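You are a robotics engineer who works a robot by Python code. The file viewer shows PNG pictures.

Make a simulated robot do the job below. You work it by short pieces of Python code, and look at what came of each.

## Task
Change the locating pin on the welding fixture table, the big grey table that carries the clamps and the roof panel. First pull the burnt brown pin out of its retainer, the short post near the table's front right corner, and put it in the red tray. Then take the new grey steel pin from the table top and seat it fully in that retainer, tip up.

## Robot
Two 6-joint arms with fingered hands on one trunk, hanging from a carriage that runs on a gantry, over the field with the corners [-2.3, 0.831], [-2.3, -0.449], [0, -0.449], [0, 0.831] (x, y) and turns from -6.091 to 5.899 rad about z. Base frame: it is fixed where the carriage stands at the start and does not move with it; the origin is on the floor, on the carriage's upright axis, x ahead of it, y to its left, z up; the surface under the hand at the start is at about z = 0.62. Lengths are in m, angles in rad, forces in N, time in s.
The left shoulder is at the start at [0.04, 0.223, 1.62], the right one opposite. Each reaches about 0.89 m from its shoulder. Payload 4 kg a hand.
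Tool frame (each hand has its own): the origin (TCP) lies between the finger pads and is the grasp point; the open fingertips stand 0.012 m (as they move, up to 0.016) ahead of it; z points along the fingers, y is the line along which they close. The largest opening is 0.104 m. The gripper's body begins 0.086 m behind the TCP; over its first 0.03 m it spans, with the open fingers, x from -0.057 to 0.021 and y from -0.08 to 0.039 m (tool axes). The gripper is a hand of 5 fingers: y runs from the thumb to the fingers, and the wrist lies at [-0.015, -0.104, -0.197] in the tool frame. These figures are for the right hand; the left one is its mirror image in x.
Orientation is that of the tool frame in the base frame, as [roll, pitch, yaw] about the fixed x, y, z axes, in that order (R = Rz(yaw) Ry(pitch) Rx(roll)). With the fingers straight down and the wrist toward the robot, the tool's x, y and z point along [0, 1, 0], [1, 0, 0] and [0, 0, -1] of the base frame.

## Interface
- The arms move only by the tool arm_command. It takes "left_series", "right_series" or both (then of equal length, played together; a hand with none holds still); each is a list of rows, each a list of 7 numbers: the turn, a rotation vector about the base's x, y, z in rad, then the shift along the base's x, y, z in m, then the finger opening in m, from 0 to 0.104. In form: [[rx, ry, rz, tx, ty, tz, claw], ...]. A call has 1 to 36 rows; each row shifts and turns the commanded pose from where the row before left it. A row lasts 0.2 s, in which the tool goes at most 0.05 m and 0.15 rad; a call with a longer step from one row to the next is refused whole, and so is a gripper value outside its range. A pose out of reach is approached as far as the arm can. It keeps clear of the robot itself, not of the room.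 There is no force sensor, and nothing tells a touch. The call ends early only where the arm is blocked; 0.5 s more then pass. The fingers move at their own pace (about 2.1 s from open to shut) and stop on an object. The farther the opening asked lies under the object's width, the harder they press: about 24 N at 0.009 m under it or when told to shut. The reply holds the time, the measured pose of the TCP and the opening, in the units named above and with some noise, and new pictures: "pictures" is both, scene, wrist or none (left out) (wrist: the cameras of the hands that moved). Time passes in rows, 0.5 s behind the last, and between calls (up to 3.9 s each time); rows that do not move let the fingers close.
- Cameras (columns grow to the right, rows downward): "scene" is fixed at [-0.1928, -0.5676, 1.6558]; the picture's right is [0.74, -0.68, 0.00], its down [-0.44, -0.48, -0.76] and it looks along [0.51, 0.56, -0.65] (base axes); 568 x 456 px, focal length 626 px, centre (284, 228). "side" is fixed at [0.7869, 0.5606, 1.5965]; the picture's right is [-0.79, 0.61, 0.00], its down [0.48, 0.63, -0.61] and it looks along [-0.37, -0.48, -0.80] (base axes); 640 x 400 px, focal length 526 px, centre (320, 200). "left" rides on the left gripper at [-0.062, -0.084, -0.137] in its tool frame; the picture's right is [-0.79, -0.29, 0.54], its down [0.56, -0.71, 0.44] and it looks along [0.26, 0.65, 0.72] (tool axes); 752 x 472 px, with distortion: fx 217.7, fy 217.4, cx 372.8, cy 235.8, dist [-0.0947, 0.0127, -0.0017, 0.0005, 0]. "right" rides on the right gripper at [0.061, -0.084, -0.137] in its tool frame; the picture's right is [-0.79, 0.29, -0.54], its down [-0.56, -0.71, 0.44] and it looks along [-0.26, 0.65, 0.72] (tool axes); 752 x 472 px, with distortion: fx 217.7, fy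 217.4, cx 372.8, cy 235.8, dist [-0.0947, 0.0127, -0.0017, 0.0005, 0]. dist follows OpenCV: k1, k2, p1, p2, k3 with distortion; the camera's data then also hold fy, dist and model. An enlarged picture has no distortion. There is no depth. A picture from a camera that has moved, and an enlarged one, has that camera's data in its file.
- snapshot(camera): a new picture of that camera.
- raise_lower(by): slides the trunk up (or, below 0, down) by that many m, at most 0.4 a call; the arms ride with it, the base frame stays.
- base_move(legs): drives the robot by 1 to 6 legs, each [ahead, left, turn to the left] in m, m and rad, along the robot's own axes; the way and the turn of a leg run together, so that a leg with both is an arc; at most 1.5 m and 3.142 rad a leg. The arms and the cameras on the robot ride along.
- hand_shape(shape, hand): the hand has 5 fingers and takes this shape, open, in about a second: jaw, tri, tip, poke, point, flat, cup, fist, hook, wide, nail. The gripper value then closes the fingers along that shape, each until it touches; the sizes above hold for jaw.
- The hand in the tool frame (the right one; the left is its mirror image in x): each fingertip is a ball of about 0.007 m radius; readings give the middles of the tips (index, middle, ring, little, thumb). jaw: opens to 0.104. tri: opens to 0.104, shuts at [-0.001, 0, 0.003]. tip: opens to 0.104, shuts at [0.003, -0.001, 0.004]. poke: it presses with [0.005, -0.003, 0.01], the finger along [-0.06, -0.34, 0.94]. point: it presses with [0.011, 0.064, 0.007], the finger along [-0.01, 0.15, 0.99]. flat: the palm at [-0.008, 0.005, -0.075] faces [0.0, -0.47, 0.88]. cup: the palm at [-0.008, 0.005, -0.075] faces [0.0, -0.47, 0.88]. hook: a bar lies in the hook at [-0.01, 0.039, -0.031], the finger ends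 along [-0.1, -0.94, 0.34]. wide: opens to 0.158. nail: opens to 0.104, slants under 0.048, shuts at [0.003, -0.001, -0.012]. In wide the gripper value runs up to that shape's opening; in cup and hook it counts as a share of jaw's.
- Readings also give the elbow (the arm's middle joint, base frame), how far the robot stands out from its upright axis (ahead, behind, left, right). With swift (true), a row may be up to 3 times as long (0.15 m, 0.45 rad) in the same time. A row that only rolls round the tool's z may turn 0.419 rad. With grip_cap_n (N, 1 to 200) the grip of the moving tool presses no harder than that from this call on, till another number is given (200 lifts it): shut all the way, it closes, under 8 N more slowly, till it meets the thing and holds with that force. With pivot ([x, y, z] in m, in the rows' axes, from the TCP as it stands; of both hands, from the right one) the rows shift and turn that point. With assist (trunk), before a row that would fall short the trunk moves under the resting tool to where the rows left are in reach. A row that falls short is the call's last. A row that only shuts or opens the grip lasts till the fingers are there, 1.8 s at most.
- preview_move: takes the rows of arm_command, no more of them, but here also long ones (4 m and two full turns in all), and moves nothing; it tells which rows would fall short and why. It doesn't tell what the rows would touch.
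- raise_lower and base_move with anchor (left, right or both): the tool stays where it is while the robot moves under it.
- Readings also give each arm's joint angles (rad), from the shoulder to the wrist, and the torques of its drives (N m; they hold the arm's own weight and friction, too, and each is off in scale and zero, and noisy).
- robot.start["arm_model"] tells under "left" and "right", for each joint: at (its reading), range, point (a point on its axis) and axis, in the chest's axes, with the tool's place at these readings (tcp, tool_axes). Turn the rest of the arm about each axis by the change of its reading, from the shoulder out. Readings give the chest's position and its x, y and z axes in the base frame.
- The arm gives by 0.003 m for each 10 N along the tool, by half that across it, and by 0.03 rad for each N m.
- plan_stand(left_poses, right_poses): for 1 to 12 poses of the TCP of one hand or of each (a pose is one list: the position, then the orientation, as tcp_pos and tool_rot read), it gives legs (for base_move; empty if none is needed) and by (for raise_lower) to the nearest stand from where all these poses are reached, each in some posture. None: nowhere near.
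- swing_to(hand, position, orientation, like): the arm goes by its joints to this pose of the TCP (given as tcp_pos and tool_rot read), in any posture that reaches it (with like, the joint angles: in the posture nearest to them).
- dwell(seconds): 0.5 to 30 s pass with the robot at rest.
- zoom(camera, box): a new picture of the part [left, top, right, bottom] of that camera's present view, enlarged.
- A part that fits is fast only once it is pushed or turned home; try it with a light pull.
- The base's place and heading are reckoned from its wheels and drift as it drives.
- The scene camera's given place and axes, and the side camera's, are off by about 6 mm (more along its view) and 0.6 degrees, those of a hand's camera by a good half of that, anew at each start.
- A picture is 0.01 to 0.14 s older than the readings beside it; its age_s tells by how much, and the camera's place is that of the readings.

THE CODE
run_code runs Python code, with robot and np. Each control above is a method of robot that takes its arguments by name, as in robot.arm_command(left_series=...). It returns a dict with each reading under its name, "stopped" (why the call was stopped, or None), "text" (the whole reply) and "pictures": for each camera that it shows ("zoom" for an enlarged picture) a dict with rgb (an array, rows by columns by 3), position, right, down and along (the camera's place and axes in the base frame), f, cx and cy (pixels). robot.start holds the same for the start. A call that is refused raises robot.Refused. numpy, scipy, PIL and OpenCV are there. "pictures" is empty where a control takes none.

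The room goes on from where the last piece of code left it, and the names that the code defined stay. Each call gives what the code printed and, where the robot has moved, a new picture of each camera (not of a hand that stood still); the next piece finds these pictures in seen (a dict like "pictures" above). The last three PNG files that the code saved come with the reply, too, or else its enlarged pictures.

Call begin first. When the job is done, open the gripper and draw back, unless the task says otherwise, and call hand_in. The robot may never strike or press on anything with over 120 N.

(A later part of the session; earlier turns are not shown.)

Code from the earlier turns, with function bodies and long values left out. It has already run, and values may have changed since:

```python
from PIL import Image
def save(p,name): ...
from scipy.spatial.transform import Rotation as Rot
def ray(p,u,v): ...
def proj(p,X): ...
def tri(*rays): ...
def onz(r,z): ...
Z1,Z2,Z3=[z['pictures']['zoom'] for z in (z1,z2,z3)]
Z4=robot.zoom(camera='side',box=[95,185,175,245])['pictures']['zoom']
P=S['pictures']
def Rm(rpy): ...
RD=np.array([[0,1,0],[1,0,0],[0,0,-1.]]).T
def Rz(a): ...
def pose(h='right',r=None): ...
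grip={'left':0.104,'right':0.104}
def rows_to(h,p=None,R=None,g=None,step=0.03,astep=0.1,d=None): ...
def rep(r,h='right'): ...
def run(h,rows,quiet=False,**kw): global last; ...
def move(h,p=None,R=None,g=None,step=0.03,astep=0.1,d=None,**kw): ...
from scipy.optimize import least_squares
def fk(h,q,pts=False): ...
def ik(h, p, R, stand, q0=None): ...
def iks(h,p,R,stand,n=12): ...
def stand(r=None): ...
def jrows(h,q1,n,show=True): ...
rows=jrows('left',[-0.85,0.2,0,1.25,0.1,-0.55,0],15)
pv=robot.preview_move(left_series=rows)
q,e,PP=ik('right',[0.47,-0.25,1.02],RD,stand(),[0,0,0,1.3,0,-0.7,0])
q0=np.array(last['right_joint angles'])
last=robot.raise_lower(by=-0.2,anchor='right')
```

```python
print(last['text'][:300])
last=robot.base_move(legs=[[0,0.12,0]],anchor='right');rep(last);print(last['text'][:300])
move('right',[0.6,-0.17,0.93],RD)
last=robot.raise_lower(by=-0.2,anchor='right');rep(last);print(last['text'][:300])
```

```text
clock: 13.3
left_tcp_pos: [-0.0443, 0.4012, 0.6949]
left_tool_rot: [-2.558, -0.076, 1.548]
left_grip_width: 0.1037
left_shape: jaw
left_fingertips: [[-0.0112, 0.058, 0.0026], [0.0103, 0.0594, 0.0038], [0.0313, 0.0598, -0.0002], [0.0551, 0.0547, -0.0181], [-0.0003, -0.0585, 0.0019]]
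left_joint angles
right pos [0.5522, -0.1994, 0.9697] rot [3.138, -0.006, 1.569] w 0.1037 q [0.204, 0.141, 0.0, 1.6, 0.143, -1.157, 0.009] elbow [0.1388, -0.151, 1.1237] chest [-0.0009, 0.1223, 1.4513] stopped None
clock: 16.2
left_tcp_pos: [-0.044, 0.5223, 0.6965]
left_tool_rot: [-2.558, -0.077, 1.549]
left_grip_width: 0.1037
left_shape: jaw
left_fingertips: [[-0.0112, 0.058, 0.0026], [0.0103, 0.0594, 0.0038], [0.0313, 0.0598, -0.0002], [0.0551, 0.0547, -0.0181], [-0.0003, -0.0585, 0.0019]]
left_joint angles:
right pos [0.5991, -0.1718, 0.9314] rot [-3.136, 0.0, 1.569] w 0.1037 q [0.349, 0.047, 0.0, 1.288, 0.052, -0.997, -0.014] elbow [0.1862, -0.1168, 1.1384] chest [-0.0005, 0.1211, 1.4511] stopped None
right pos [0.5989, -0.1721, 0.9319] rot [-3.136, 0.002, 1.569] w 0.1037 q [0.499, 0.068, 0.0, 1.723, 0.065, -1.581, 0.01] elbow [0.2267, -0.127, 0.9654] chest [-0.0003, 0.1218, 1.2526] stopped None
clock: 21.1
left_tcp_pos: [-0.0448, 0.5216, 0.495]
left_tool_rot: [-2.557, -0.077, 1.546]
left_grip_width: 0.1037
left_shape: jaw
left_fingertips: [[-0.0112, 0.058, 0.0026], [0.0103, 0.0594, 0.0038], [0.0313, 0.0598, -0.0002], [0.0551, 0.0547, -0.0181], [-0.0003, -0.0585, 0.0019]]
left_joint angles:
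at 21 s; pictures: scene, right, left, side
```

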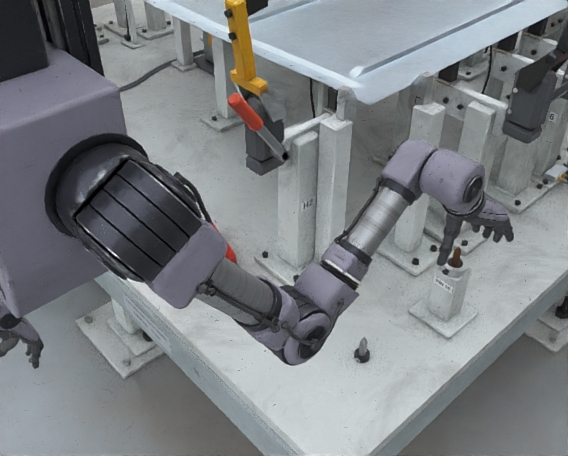

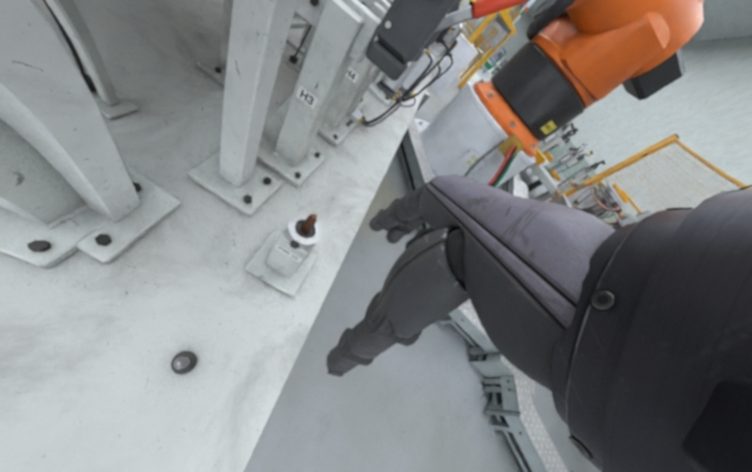

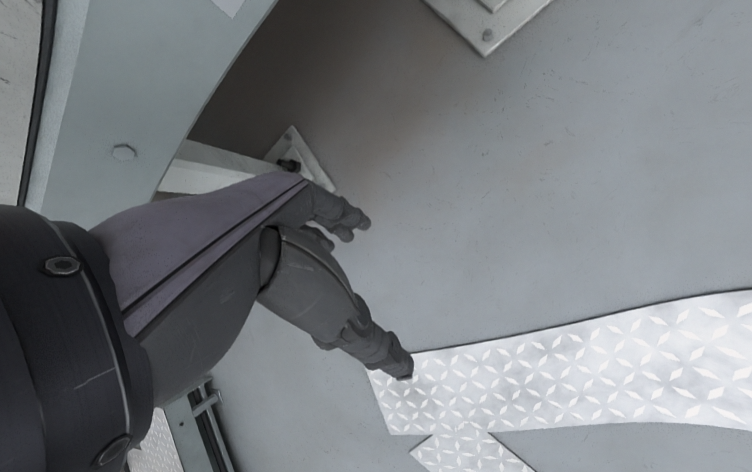

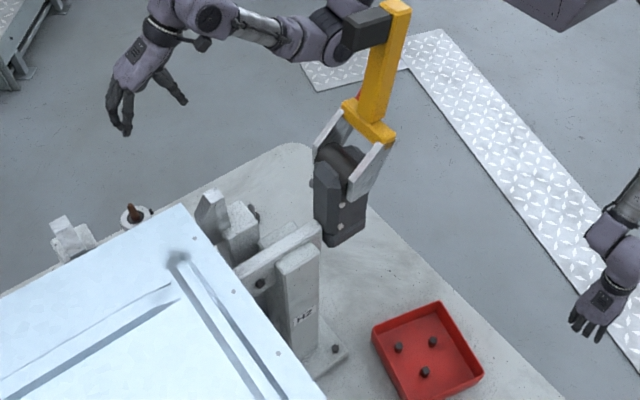

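```python
print('H3 clamp',tri(ray(seen['scene'],524,140),ray(seen['right'],392,78)), tri(ray(seen['scene'],503,130),ray(seen['right'],367,53)))
RET=np.array([0.712,-0.113,0.765])
def zoomat(cam,X,half,pic=None):
    p=pic or robot.snapshot(camera=cam)['pictures'][cam]
    u,v=proj(p,X);H,W=p['rgb'].shape[:2]
    hw=half*W/H
    l=int(np.clip(u-hw,0,W-2*hw));t=int(np.clip(v-half,0,H-2*half))
    r=robot.zoom(camera=cam,box=[l,t,int(l+2*hw),int(t+2*half)])
    return r['pictures']['zoom']
views=[]
def grab(X,half=45):
    global last
    last=robot.dwell(seconds=0.5)
    r=robot.snapshot(camera='right');p=r['pictures']['right']
    z=zoomat('right',X,half,p)
    v=dict(p=p,z=z,tcp=pose('right'),r=r);views.append(v);return v
poses=[([0.6,-0.17,0.93],0),([0.66,-0.12,0.9],0),([0.62,-0.22,0.88],0),([0.7,-0.2,0.88],0.4),([0.62,-0.10,0.87],-0.5),([0.71,-0.115,0.87],0)]
for p,a in poses:
    print(ik('right',p,Rz(a)@RD,stand(),last['right_joint angles'])[:2])
print(robot.snapshot(camera='right').keys())
```

```text
H3 clamp (array([ 0.9335, -0.0808,  0.9468]), [0.0052, 0.0052]) (array([ 0.9299, -0.0291,  0.9506]), [0.0073, 0.0073])
(array([ 0.4972,  0.0647,  0.    ,  1.7195,  0.0641, -1.5707,  0.0096]), np.float64(1.004082894304282e-08))
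(array([ 0.6184, -0.0675,  0.    ,  1.3996, -0.0688, -1.3727,  0.0117]), np.float64(2.5836951171888918e-08))
(array([ 0.4893,  0.1861,  0.    ,  1.5365,  0.1873, -1.3808, -0.0065]), np.float64(2.499436830616765e-11))
(array([ 0.812 ,  0.177 ,  0.    ,  1.0244,  0.4302, -1.2703, -0.4998]), np.float64(1.1152584938145468e-08))
(array([ 0.4946, -0.2339,  0.    ,  1.4162, -0.5398, -1.3519,  0.5168]), np.float64(6.03719641727116e-09))
(array([ 0.7531, -0.0646,  0.    ,  1.0542, -0.0699, -1.1627,  0.0347]), np.float64(5.534267007669108e-10))
dict_keys(['stopped', 'text', 'taken', 'pictures'])
at 21 s; pictures: none, as the robot has not moved
```

```python
for p,a in poses:
    move('right',p,Rz(a)@RD)
    grab(RET+[0,0,0.015],40)
def sheet(ims,name,cols=2):
    h,w=ims[0].shape[:2];rows_=int(np.ceil(len(ims)/cols))
    o=np.zeros((h*rows_,w*cols,3),np.uint8)
    for i,im in enumerate(ims): o[i//cols*h:i//cols*h+im.shape[0],i%cols*w:i%cols*w+im.shape[1]]=im[:h,:w]
    Image.fromarray(o).save(name)
sheet([v['z']['rgb'] for v in views],'a.png')
sheet([v['p']['rgb'] for v in views],'b.png')
```

```text
right pos [0.6001, -0.1695, 0.9285] rot [3.138, -0.005, 1.571] w 0.1037 q [0.496, 0.063, 0.0, 1.719, 0.065, -1.567, 0.014] elbow [0.2307, -0.1219, 0.9644] chest [-0.0003, 0.1219, 1.2526] stopped None
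right pos [0.6613, -0.118, 0.9007] rot [-3.138, 0.006, 1.568] w 0.1037 q [0.623, -0.073, 0.0, 1.393, -0.082, -1.374, 0.012] elbow [0.2632, -0.0767, 0.991] chest [-0.0001, 0.1219, 1.2526] stopped None
right pos [0.6203, -0.2225, 0.881] rot [-3.141, -0.002, 1.568] w 0.1037 q [0.489, 0.19, 0.0, 1.539, 0.194, -1.384, -0.003] elbow [0.2282, -0.1662, 0.9697] chest [-0.0003, 0.1219, 1.2526] stopped None
right pos [0.6992, -0.1998, 0.8796] rot [-3.141, 0.003, 1.974] w 0.1037 q [0.806, 0.173, 0.0, 1.035, 0.422, -1.274, -0.499] elbow [0.3049, -0.1606, 1.0395] chest [-0.0003, 0.1218, 1.2526] stopped None
right pos [0.6203, -0.0976, 0.8708] rot [3.141, 0.001, 1.072] w 0.1037 q [0.496, -0.241, 0.0, 1.417, -0.548, -1.351, 0.515] elbow [0.2248, -0.0201, 0.9713] chest [-0.0004, 0.1219, 1.2526] stopped None
right pos [0.7085, -0.115, 0.869] rot [-3.139, -0.001, 1.573] w 0.1037 q [0.747, -0.065, 0.0, 1.065, -0.066, -1.171, 0.033] elbow [0.2933, -0.0813, 1.0207] chest [-0.0006, 0.1221, 1.2526] stopped None
at 32 s; pictures: scene, right, side, a.png, b.png
```

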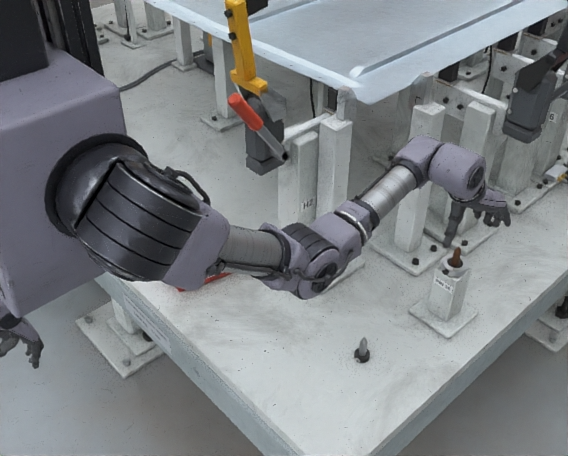

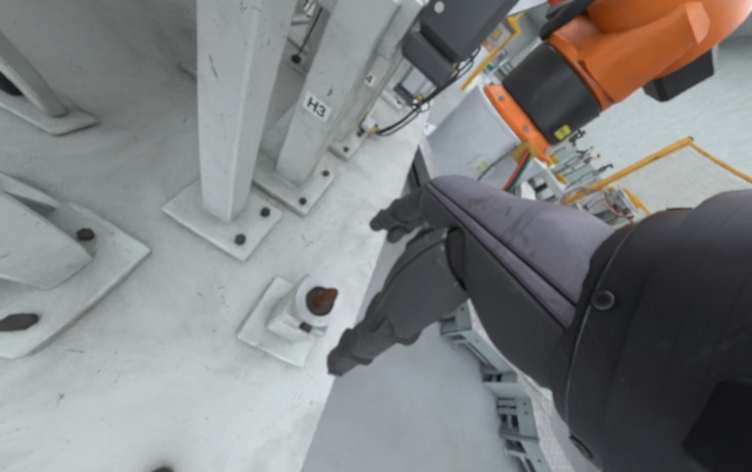

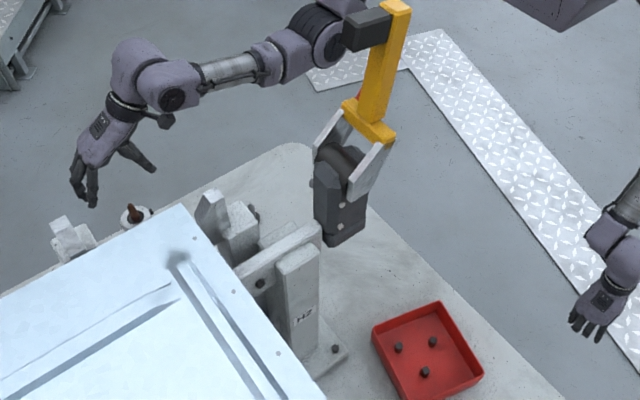

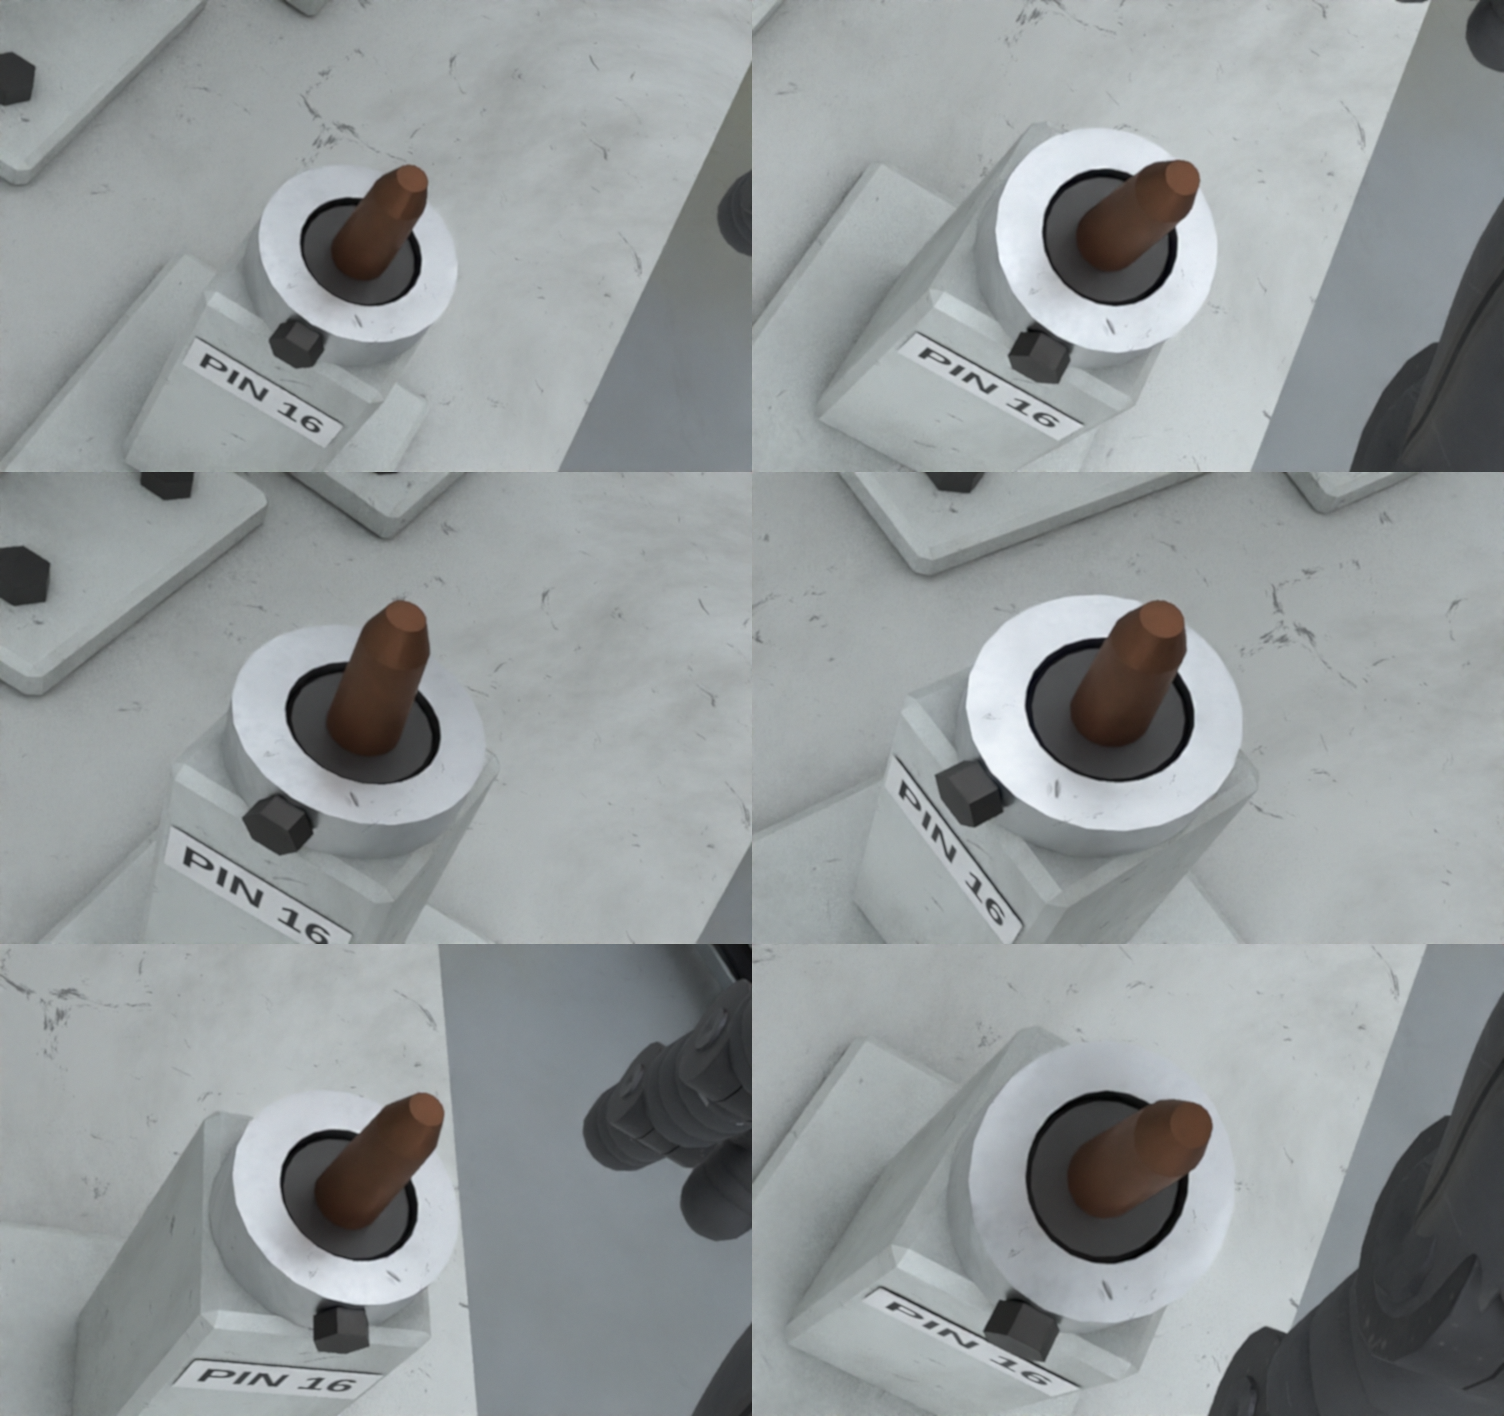

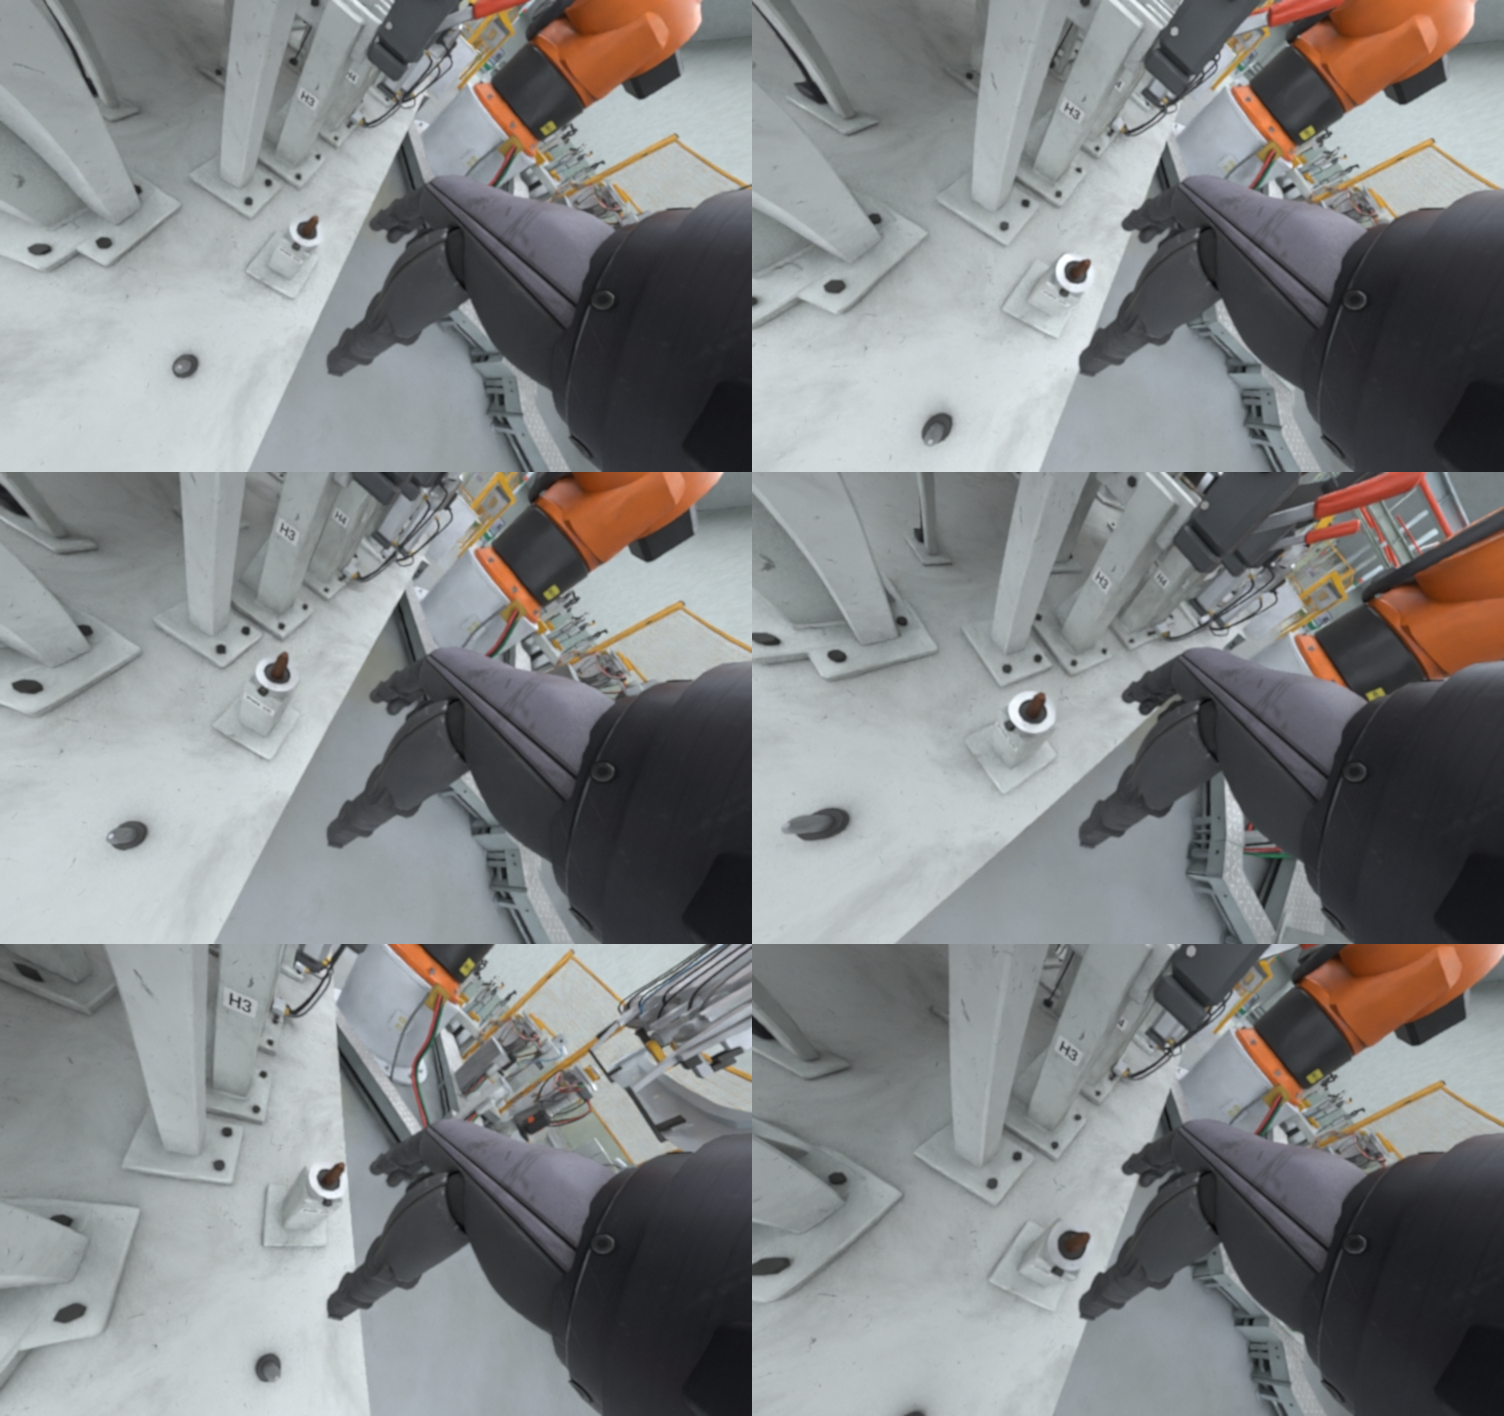

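```python
from scipy import ndimage as ndi
def bore_pts(z,c,rmin=30,rmax=110,thr=None):
    im=z['rgb'].astype(float);g=im.mean(2);red=im[...,0]-im[...,2];out=[]
    for a in np.linspace(0,2*np.pi,72,endpoint=False):
        r=np.arange(rmin,rmax,0.25);xs=c[0]+r*np.cos(a);ys=c[1]+r*np.sin(a)
        pr=ndi.map_coordinates(g,[ys,xs],order=1);rr=ndi.map_coordinates(red,[ys,xs],order=1)
        k=np.where(pr>150)[0]
        if len(k)==0 or k[0]<20 or k[0]+16>=len(r): continue
        k=k[0]
        if rr[k-20:k+12].max()>12: continue
        lo=pr[k-20:k].min();hi=pr[k+8:k+16].mean();t=(lo+hi)/2
        j=k-20+np.argmin(pr[k-20:k])
        while pr[j]<t: j+=1
        f=(t-pr[j-1])/(pr[j]-pr[j-1]);rad=r[j-1]+0.25*f
        out.append([c[0]+rad*np.cos(a),c[1]+rad*np.sin(a)])
    return np.array(out)
def blob(p,u,v,w=12):
    g=p['rgb'].astype(float).mean(2)[int(v)-w:int(v)+w+1,int(u)-w:int(u)+w+1]
    t=(g.min()+np.median(g))/2 if w<14 else (g.min()+np.percentile(g,75))/2
    lab,n=ndi.label(g<t);yy,xx=np.unravel_index(np.argmin(ndi.gaussian_filter(g,1.5)),g.shape)
    m=ndi.binary_dilation(lab==lab[yy,xx]);wt=np.clip((t+30-g)/60,0,1)*m
    cy,cx=ndi.center_of_mass(wt);return np.array([int(u)-w+cx,int(v)-w+cy])
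tips=[(411,179),(430,177),(406,144),(408,147),(426,165),(438,182)]
cen=[(361,251),(358,237),(363,251),(358,238),(349,251),(355,233)]
bolts={'A':[(248,201),(252,226),(221,177),(255,196),(219,221),(240,239)],
'B':[(268,183),(273,203),(245,159),(286,187),(227,188),(265,212)],
'C':[(104,242),(83,286),(27,214),(85,184),(70,368),None],
'D':[(298,176),(299,194),(282,154),(322,191),(256,165),(303,201)]}
for i,v in enumerate(views):
    v['bore']=bore_pts(v['z'],cen[i]);v['tip']=tips[i]
    v['bolts']={k:blob(v['p'],*b[i],w=(18 if k=='C' else 8)) for k,b in bolts.items() if b[i]}
    print(len(v['bore']),v['bolts'])
def corr(p,he,e=None):
    # he: rotvec(3), shift(3) in camera axes
    A=np.array([p['right'],p['down'],p['along']]).T
    U,_,Vt=np.linalg.svd(A);A=U@Vt
    x=np.array(he)+(0 if e is None else e)
    A2=A@Rot.from_rotvec(x[:3]).as_matrix()
    q=dict(p);q['position']=p['position']+A@x[3:6];q['right'],q['down'],q['along']=A2.T
    return q
def rays(p,uv):
    uv=np.atleast_2d(np.array(uv,float))
    x=(uv[:,0]-p['cx'])/p['f'];y=(uv[:,1]-p['cy'])/p['f']
    return np.outer(x,p['right'])+np.outer(y,p['down'])+p['along']
def plane(p,uv,z):
    d=rays(p,uv);return p['position']+d*((z-p['position'][2])/d[:,2])[:,None]
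def half(p):
    q=dict(p);q['cx']=p['cx']-0.5;q['cy']=p['cy']-0.5;return q
names=list(bolts)
B0=[tri(*[ray(v['p'],*v['bolts'][k]) for v in views if k in v['bolts']]) for k in names];print(B0)
print(tri(*[ray(v['z'],*v['tip']) for v in views]))
def res(x):
    he=x[:6];c=x[6:9];r=x[9];tip=x[10:13];B=x[13:25].reshape(4,3);E=x[25:].reshape(-1,6);o=[he[:3]/0.007,he[3:]/0.004]
    for i,v in enumerate(views):
        z=corr(half(v['z']),he,E[i]);p=corr(half(v['p']),he,E[i])
        X=plane(z,v['bore'],c[2]);o.append((np.linalg.norm(X[:,:2]-c[:2],axis=1)-r)/0.0005)
        o.append((proj(z,tip)-v['tip'])/1.0)
        for j,k in enumerate(names):
            if k in v['bolts']: o.append((proj(p,B[j])-v['bolts'][k])/0.4)
        o+= [E[i,:3]/0.0012,E[i,3:]/0.0004]
    return np.concatenate(o)
x0=np.r_[np.zeros(6),RET,0.016,RET+[0,0,0.04],np.concatenate([b[0] for b in B0]),np.zeros(6*len(views))]
s=least_squares(res,x0,x_scale=0.001);x=s.x;cov=np.linalg.inv(s.jac.T@s.jac)
print('he',x[:6],np.sqrt(np.diag(cov))[:6]);print('bore',x[6:10],np.sqrt(np.diag(cov))[6:10],'tip',x[10:13]);print(x[13:25].reshape(4,3));print(x[25:].reshape(-1,6));print(s.cost*2,len(s.fun))
```

```text
59 {'A': array([248.0492, 201.0042]), 'B': array([267.7278, 182.3204]), 'C': array([103.7306, 242.4724]), 'D': array([297.8703, 176.2637])}
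59 {'A': array([251.6698, 225.805 ]), 'B': array([273.0225, 202.7479]), 'C': array([ 82.794 , 286.1206]), 'D': array([305.3468, 193.7342])}
58 {'A': array([220.4491, 176.872 ]), 'B': array([245.3512, 158.2738]), 'C': array([ 27.569 , 214.2576]), 'D': array([280.978 , 153.7684])}
58 {'A': array([254.5993, 196.2997]), 'B': array([285.3302, 186.0468]), 'C': array([ 84.8653, 183.7657]), 'D': array([321.3145, 190.5289])}
58 {'A': array([218.49  , 220.8565]), 'B': array([226.3947, 187.6263]), 'C': array([ 70.0285, 368.6482]), 'D': array([255.4061, 164.8948])}
60 {'A': array([239.7326, 239.1627]), 'B': array([264.7132, 211.9282]), 'D': array([302.2035, 200.816 ])}
[(array([0.7814, 0.0295, 0.6346]), [0.0014, 0.0004, 0.001, 0.0006, 0.0011, 0.0008]), (array([0.8522, 0.0294, 0.6348]), [0.0009, 0.0005, 0.0011, 0.0009, 0.0008, 0.0006]), (array([0.5741, 0.1413, 0.6325]), [0.0013, 0.0003, 0.0015, 0.0007, 0.0009]), (array([ 0.9242, -0.0103,  0.6351]), [0.0013, 0.0009, 0.0009, 0.0007, 0.0005, 0.0008])]
(array([ 0.7102, -0.1077,  0.8123]), [0.0012, 0.0006, 0.001, 0.001, 0.0011, 0.0006])
he [-0.0061 -0.0063  0.0041  0.0019 -0.0027  0.0037] [0.0034 0.0028 0.0032 0.0024 0.002  0.003 ]
bore [ 0.7112 -0.1079  0.7752  0.0165] [0.0009 0.0009 0.0041 0.0001] tip [ 0.7113 -0.108   0.8139]
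[[ 0.7813  0.0273  0.6374]
 [ 0.8516  0.0269  0.6367]
 [ 0.5765  0.1394  0.6372]
 [ 0.9223 -0.0129  0.6366]]
[[ 0.0017 -0.0002  0.0007  0.0003 -0.0009 -0.0001]
 [-0.0008  0.0004  0.0006 -0.0001  0.0003 -0.    ]
 [-0.0007 -0.0002 -0.0009 -0.0007 -0.0001  0.0006]
 [ 0.0006 -0.0007  0.0006  0.0004 -0.0001 -0.0004]
 [-0.0001  0.001  -0.0008  0.0002  0.0001  0.0001]
 [-0.0008 -0.0005 -0.0002 -0.      0.0007 -0.0001]]
650.8201309541679 452
at 32 s; pictures: none, as the robot has not moved
```

```python
HE=x[:6].copy();BORE=x[6:9].copy()
last=robot.hand_shape(shape='tri',hand='right');print(last['right_fingertips'],last['right_grip_width'])
for g in (0.05,0.03,0.016,0.008):
    run('right',[[0,0,0,0,0,0,g]],quiet=True);print(g,last['right_grip_width'],last['right_fingertips'])
z=robot.zoom(camera='right',box=[280,200,480,340])['pictures']['zoom'];save(z,'a.png')
z=robot.zoom(camera='scene',box=[420,180,520,280])['pictures']['zoom'];save(z,'b.png')
z=robot.zoom(camera='side',box=[50,130,200,230])['pictures']['zoom'];save(z,'c.png')
```

```text
[[0.0109, 0.058, 0.003], [-0.0104, 0.0588, 0.0042], [-0.026, -0.0065, -0.0518], [-0.0416, -0.0104, -0.0569], [0.0004, -0.0582, 0.0026]] 0.1038
0.05 0.049 [[0.0076, 0.0321, 0.0048], [-0.0103, 0.0314, 0.0042], [-0.0253, -0.0069, -0.0556], [-0.0422, -0.0098, -0.0619], [-0.0004, -0.0323, 0.0035]]
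0.03 0.0291 [[0.0065, 0.0209, 0.0041], [-0.0098, 0.0206, 0.0041], [-0.0253, -0.0069, -0.0556], [-0.0422, -0.0098, -0.0619], [-0.0003, -0.0228, 0.0031]]
0.016 0.0159 [[0.0063, 0.0139, 0.0035], [-0.0101, 0.0162, 0.0033], [-0.0262, -0.0076, -0.0563], [-0.0422, -0.0098, -0.0619], [0.0001, -0.0151, 0.0022]]
0.008 0.0083 [[0.006, 0.01, 0.0031], [-0.0096, 0.0101, 0.0031], [-0.0265, -0.0065, -0.0561], [-0.0421, -0.0097, -0.0626], [0.0012, -0.0083, 0.0022]]
at 39 s; pictures: scene, right, side, a.png, b.png, c.png
```

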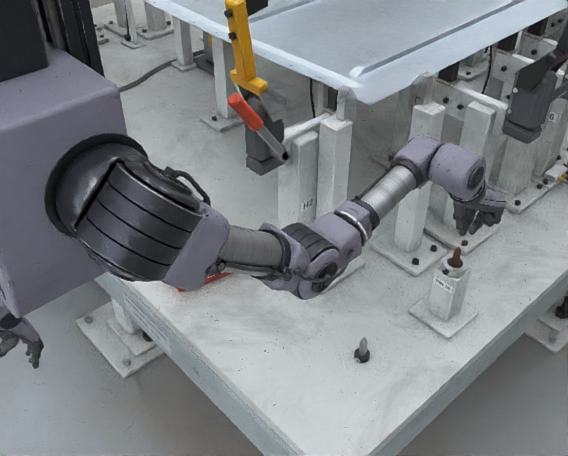

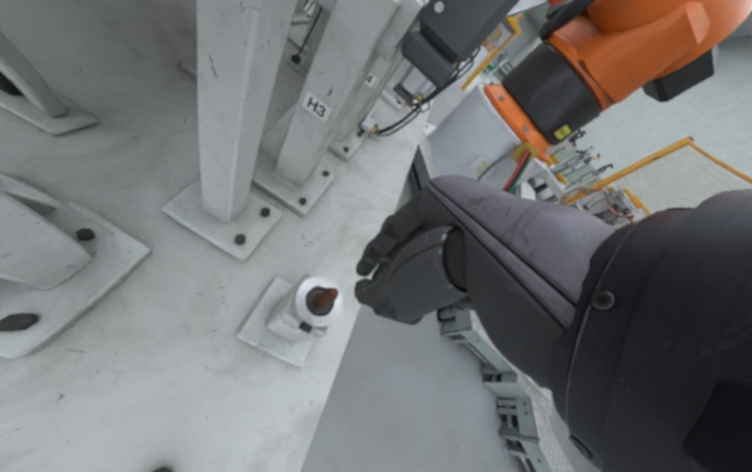

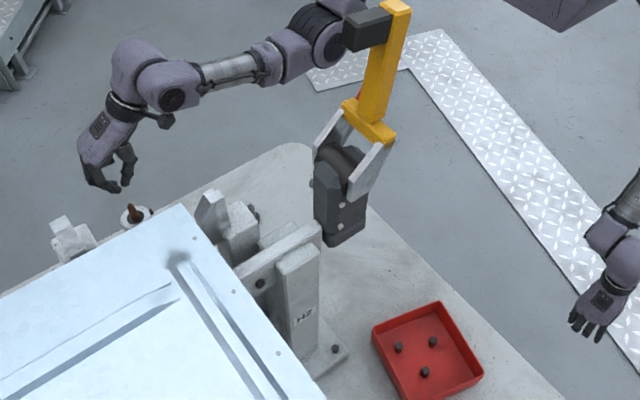

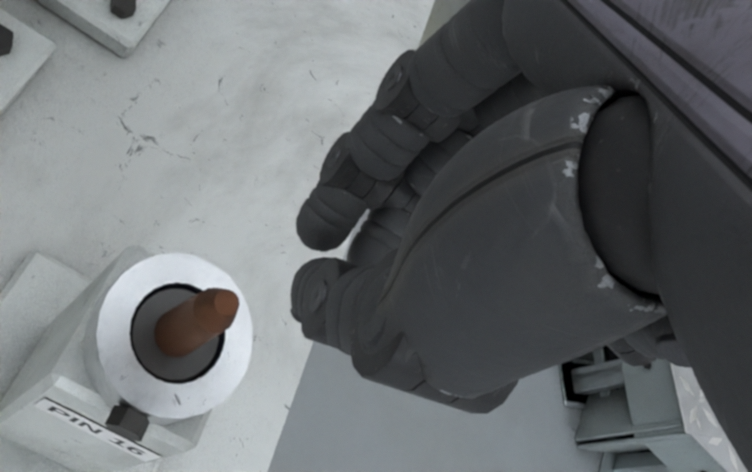

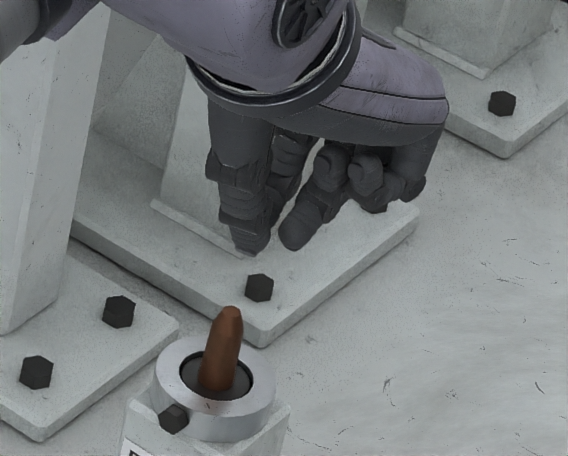

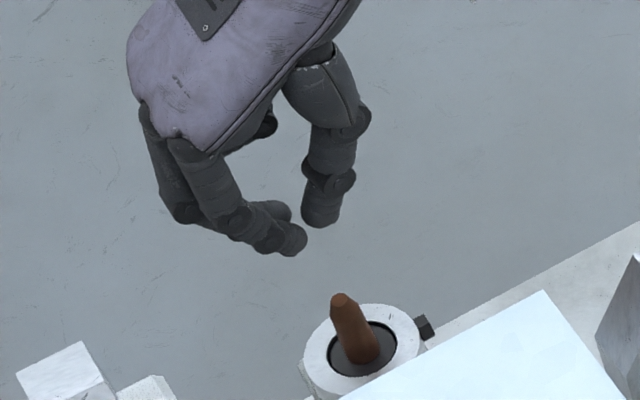

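```python
from PIL import ImageDraw
def meas(h='right',n=3):
    global last
    ps=[];Rs=[]
    for i in range(n):
        last=robot.dwell(seconds=0.5);p,R=pose(h);ps.append(p);Rs.append(R)
    return np.mean(ps,0),Rot.from_matrix(Rs).mean().as_matrix(),np.std(ps,0)
def settle(p,R,h='right',it=3,tol=0.0005):
    for i in range(it):
        p0,R0,sd=meas(h,2);dp=np.array(p)-p0;rv=Rot.from_matrix(R@R0.T).as_rotvec()
        if np.linalg.norm(dp)<tol and np.linalg.norm(rv)<0.004: break
        run(h,[list(map(float,[*rv,*dp,grip[h]]))],quiet=True)
    else:
        p0,R0,sd=meas(h,2);dp=np.array(p)-p0;rv=Rot.from_matrix(R@R0.T).as_rotvec()
    print('settle err',dp,rv,'at',p0)
def draw(z,pts=(),circles=(),name=None):
    im=Image.fromarray(z['rgb']).copy();d=ImageDraw.Draw(im)
    for X in pts:
        u,v=proj(z,X)-0.5;d.line([u-5,v,u+5,v],fill=(255,255,0));d.line([u,v-5,u,v+5],fill=(255,255,0))
    for c,r in circles:
        for a in np.linspace(0,2*np.pi,48,endpoint=False):
            u,v=proj(z,np.array(c)+r*np.array([np.cos(a),np.sin(a),0]))-0.5;d.ellipse([u-1,v-1,u+1,v+1],fill=(0,255,0))
    if name: im.save(name)
    return np.array(im)
def tipsw(h='right'):
    p,R=pose(h);return np.array(last[h+'_fingertips'])@R.T+p
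def look3(X,hw=45,hs=32,hd=32,**kw):
    p=robot.snapshot(camera='right')['pictures']['right']
    zr=corr(zoomat('right',X,hw,corr(p,HE)),HE)
    draw(zr,name='a.png',**kw)
    zs=zoomat('scene',np.array(X)+OFS['scene'],hs,P['scene']);save(zs,'b.png')
    zd=zoomat('side',np.array(X)+OFS['side'],hd,P['side']);save(zd,'c.png')
    return zr,zs,zd
OFS={'scene':onz(ray(Z1,305,129),0.775)-BORE,'side':onz(ray(Z4,323,215),0.775)-BORE};print(OFS)
run('right',[[0,0,0,0,0,0,0.045]],quiet=True)
G=np.array([BORE[0]-0.001,BORE[1]+0.0015,0.83])
move('right',G,RD,step=0.015);settle(G,RD)
zz=look3(BORE+[0,0,0.03],pts=list(tipsw()[[0,1,4]])+[BORE+[0,0,0.0387]],circles=[(BORE,0.0165)])
```

```text
{'scene': array([-0.0241, -0.0156, -0.0002]), 'side': array([ 0.0021, -0.0092, -0.0002])}
right pos [0.7097, -0.1053, 0.8294] rot [-3.139, -0.001, 1.571] w 0.0424 q [0.74, -0.079, 0.0, 0.948, -0.087, -1.047, 0.052] elbow [0.2913, -0.0741, 1.0167] chest [-0.0004, 0.1219, 1.2526] stopped None
settle err [-0.0001  0.0005 -0.0009] [-0.001  -0.0016 -0.0022] at [ 0.7103 -0.1069  0.8309]
at 47 s; pictures: scene, right, side, a.png, b.png, c.png
```

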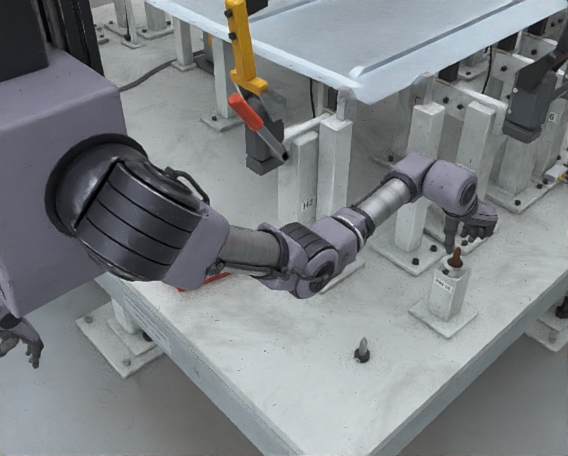

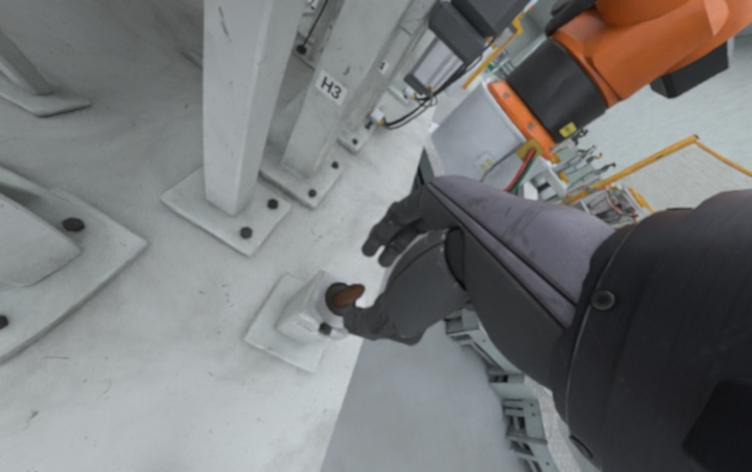

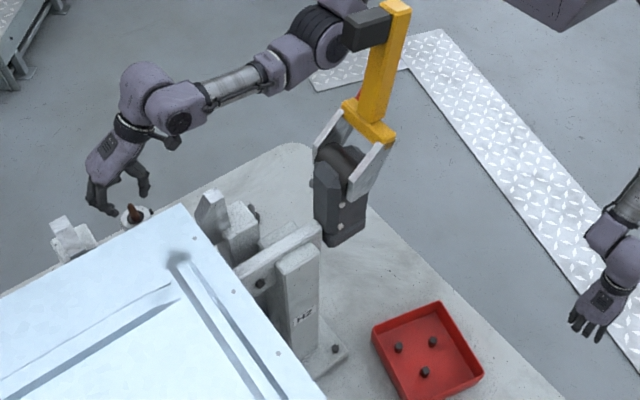

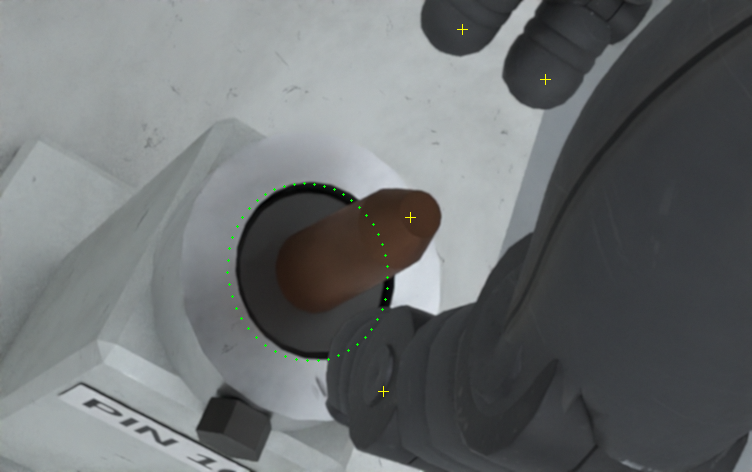

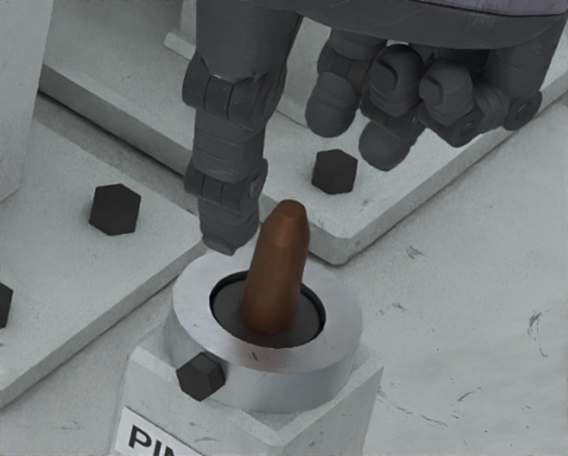

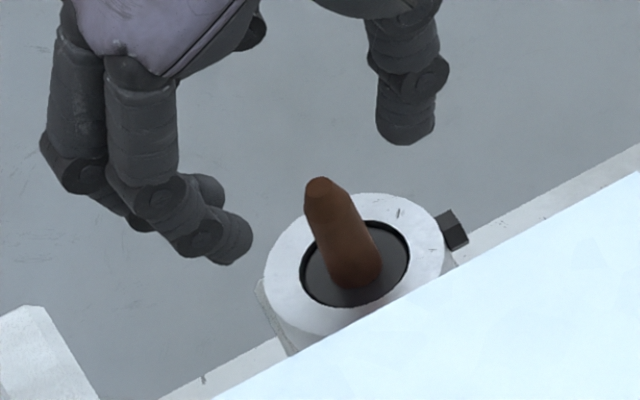

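```python
def aim(p,uv,X):
    o,d=ray(p,*uv);t=np.array(X)-o;t/=np.linalg.norm(t)
    return Rot.from_rotvec(np.cross(d,t)).as_matrix()
def rotcam(p,R):
    q=dict(p)
    for k in ('right','down','along'): q[k]=R@p[k]
    return q
zr,zs,zd=zz
TIP=BORE+[0,0,0.0387]
def fitcircle(z,pts,zc):
    X=plane(half(z),pts,zc)[:,:2]
    s=least_squares(lambda x:np.linalg.norm(X-x[:2],axis=1)-x[2],np.r_[X.mean(0),0.0165],loss='soft_l1',f_scale=0.0002);return s.x,np.std(s.fun)
RC={'scene':aim(zs,(291,207),TIP),'side':aim(zd,(320,187),TIP)}
zs2,zd2=rotcam(zs,RC['scene']),rotcam(zd,RC['side'])
print(fitcircle(zs2,bore_pts(zs,(267,309),25,80),BORE[2]),fitcircle(zd2,bore_pts(zd,(355,264),25,80),BORE[2]),fitcircle(zr,bore_pts(zr,(315,270),40,110),BORE[2]))
print(tipsw()[[0,1,4]])
print(tri(ray(zs2,330,112),ray(zd2,226,238),ray(zr,461,16)),tri(ray(zs2,384,145),ray(zd2,200,198),ray(zr,543,70)),tri(ray(zs2,226,226),ray(zd2,405,118)))
sheet([draw(zs2,pts=tipsw()[[0,1,4]],circles=[(BORE,0.0165)])[:400],draw(zd2,pts=tipsw()[[0,1,4]],circles=[(BORE,0.0165)])[:,:568]],'a.png')
```

```text
(array([ 0.7105, -0.1087,  0.0166]), np.float64(0.0013715070067281945)) (array([ 0.7118, -0.1074,  0.0166]), np.float64(0.002003999004741208)) (array([ 0.7121, -0.109 ,  0.0165]), np.float64(3.8502869538242426e-05))
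[[ 0.7393 -0.0994  0.8271]
 [ 0.7401 -0.117   0.8273]
 [ 0.6797 -0.1075  0.8282]]
(array([ 0.7417, -0.0978,  0.8258]), [0.0006, 0.0004, 0.0009]) (array([ 0.7418, -0.1161,  0.8253]), [0.0007, 0.0004, 0.0011]) (array([ 0.6806, -0.1065,  0.8244]), [0.0008, 0.0008])
at 47 s; pictures: a.png
```

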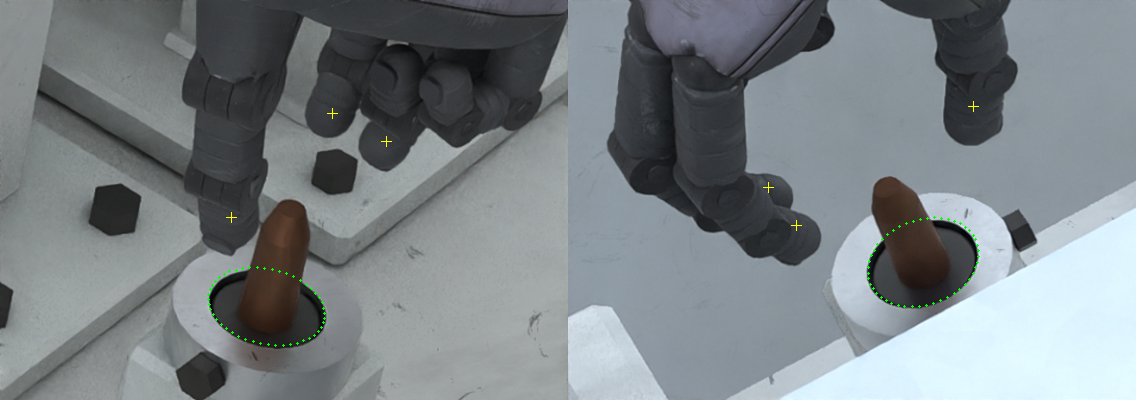

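```python
G=np.array([0.7096,-0.1076,0.794])
move('right',G,RD,step=0.008)
print(meas())
def look3(X,hw=45,hs=32,hd=32,**kw):
    p=robot.snapshot(camera='right')['pictures']['right']
    zr=corr(zoomat('right',X,hw,corr(p,HE)),HE)
    zs=rotcam(zoomat('scene',X,hs,rotcam(P['scene'],RC['scene'])),RC['scene'])
    zd=rotcam(zoomat('side',X,hd,rotcam(P['side'],RC['side'])),RC['side'])
    draw(zr,name='a.png',**kw);draw(zs,name='b.png',**kw);draw(zd,name='c.png',**kw)
    return zr,zs,zd
zz=look3(BORE+[0,0,0.02])
```

```text
right pos [0.7096, -0.1066, 0.7932] rot [-3.14, -0.001, 1.573] w 0.0424 q [0.742, -0.073, 0.0, 0.826, -0.089, -0.925, 0.061] elbow [0.2932, -0.0768, 1.0191] chest [-0.0004, 0.1218, 1.2526] stopped None
(array([ 0.7096, -0.1067,  0.7933]), array([[-0.0022,  1.    , -0.0016],
       [ 1.    ,  0.0022,  0.001 ],
       [ 0.001 , -0.0016, -1.    ]]), array([0., 0., 0.]))
at 49 s; pictures: scene, right, side, a.png, b.png, c.png
```

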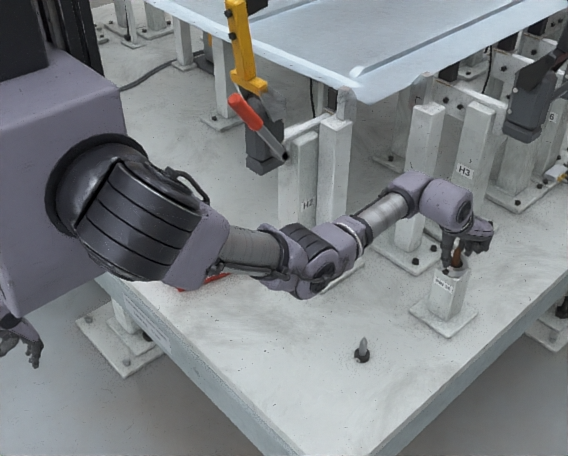

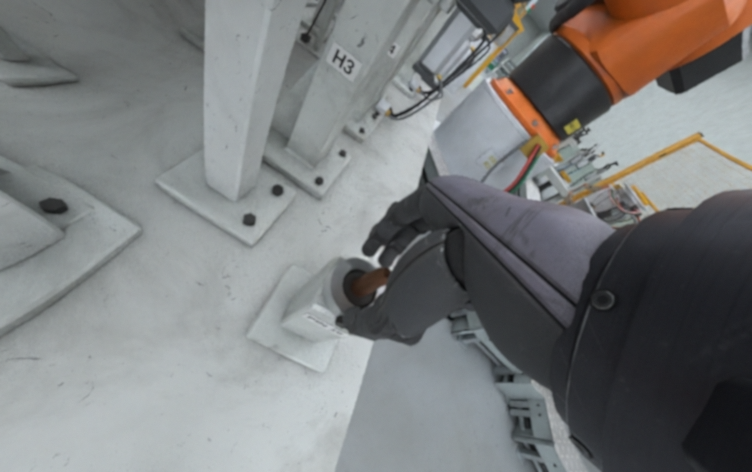

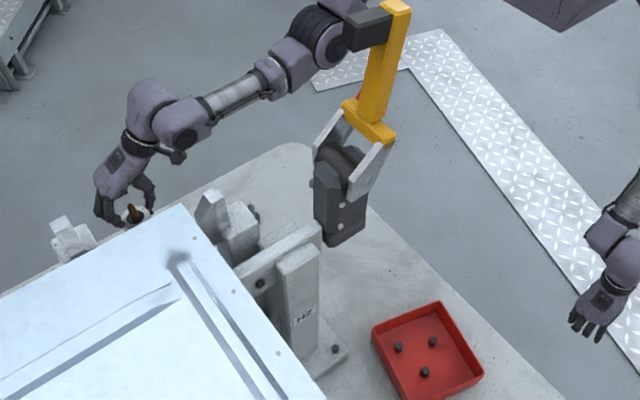

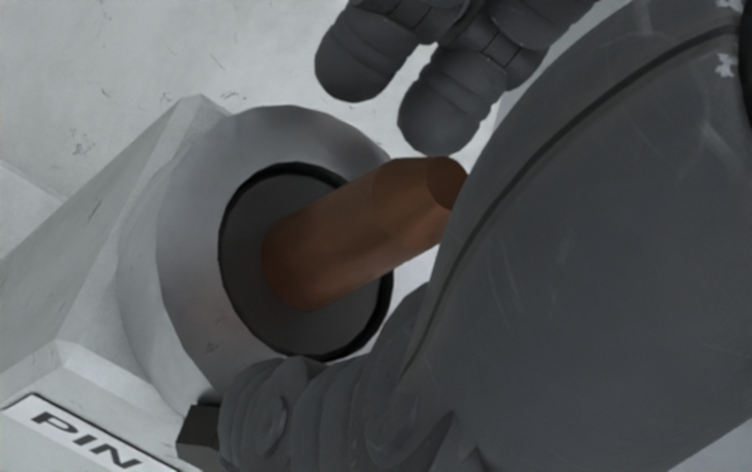

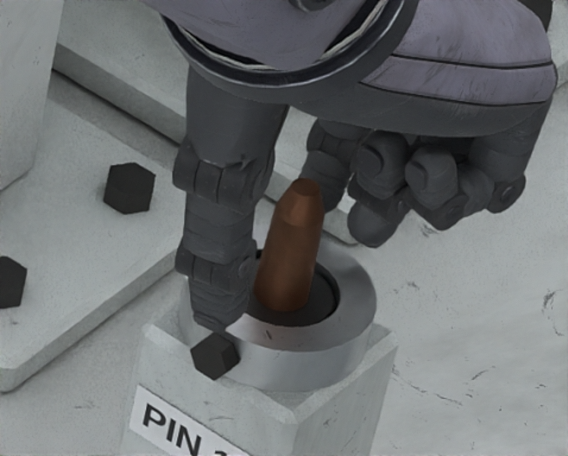

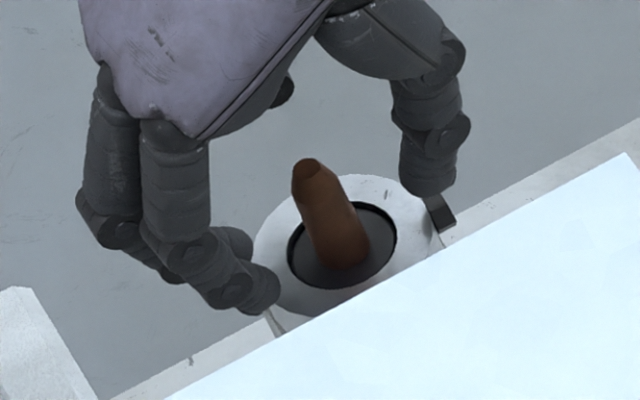

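```python
def meas(h='right',n=1):
    global last
    last=robot.dwell(seconds=0.5);p,R=pose(h);return p,R,0
run('right',[[0,0,0,0,-0.0007,0,0.024]]);print(last['right_fingertips'])
run('right',[[0,0,0,0,0,0,0.0]]+[[0,0,0,0,0,0,0.0]]*2);print(last['right_fingertips'],last['right_joint torques'])
GRIP0=last
zz=look3(BORE+[0,0,0.02])
```

```text
right pos [0.7094, -0.1089, 0.7924] rot [-3.14, -0.001, 1.573] w 0.0227 q [0.742, -0.07, 0.0, 0.824, -0.086, -0.923, 0.059] elbow [0.297, -0.0771, 1.02] chest [-0.0003, 0.1218, 1.2526] stopped None
[[0.008, 0.0199, 0.0048], [-0.0098, 0.0194, 0.0042], [-0.0258, -0.0069, -0.0546], [-0.0422, -0.01, -0.062], [0.0003, -0.0188, 0.0032]]
right pos [0.7095, -0.1089, 0.7924] rot [-3.14, -0.001, 1.573] w 0.0078 q [0.742, -0.07, 0.0, 0.824, -0.086, -0.923, 0.059] elbow [0.297, -0.0771, 1.02] chest [-0.0003, 0.1218, 1.2526] stopped None
[[0.0059, 0.01, 0.0041], [-0.01, 0.0095, 0.0039], [-0.0269, -0.0058, -0.0631], [-0.0411, -0.0096, -0.0685], [-0.0001, -0.0116, 0.0021]] [19.15, -3.88, -0.69, 9.1, -0.78, 0.71, 0.23]
at 53 s; pictures: scene, right, side, a.png, b.png, c.png
```

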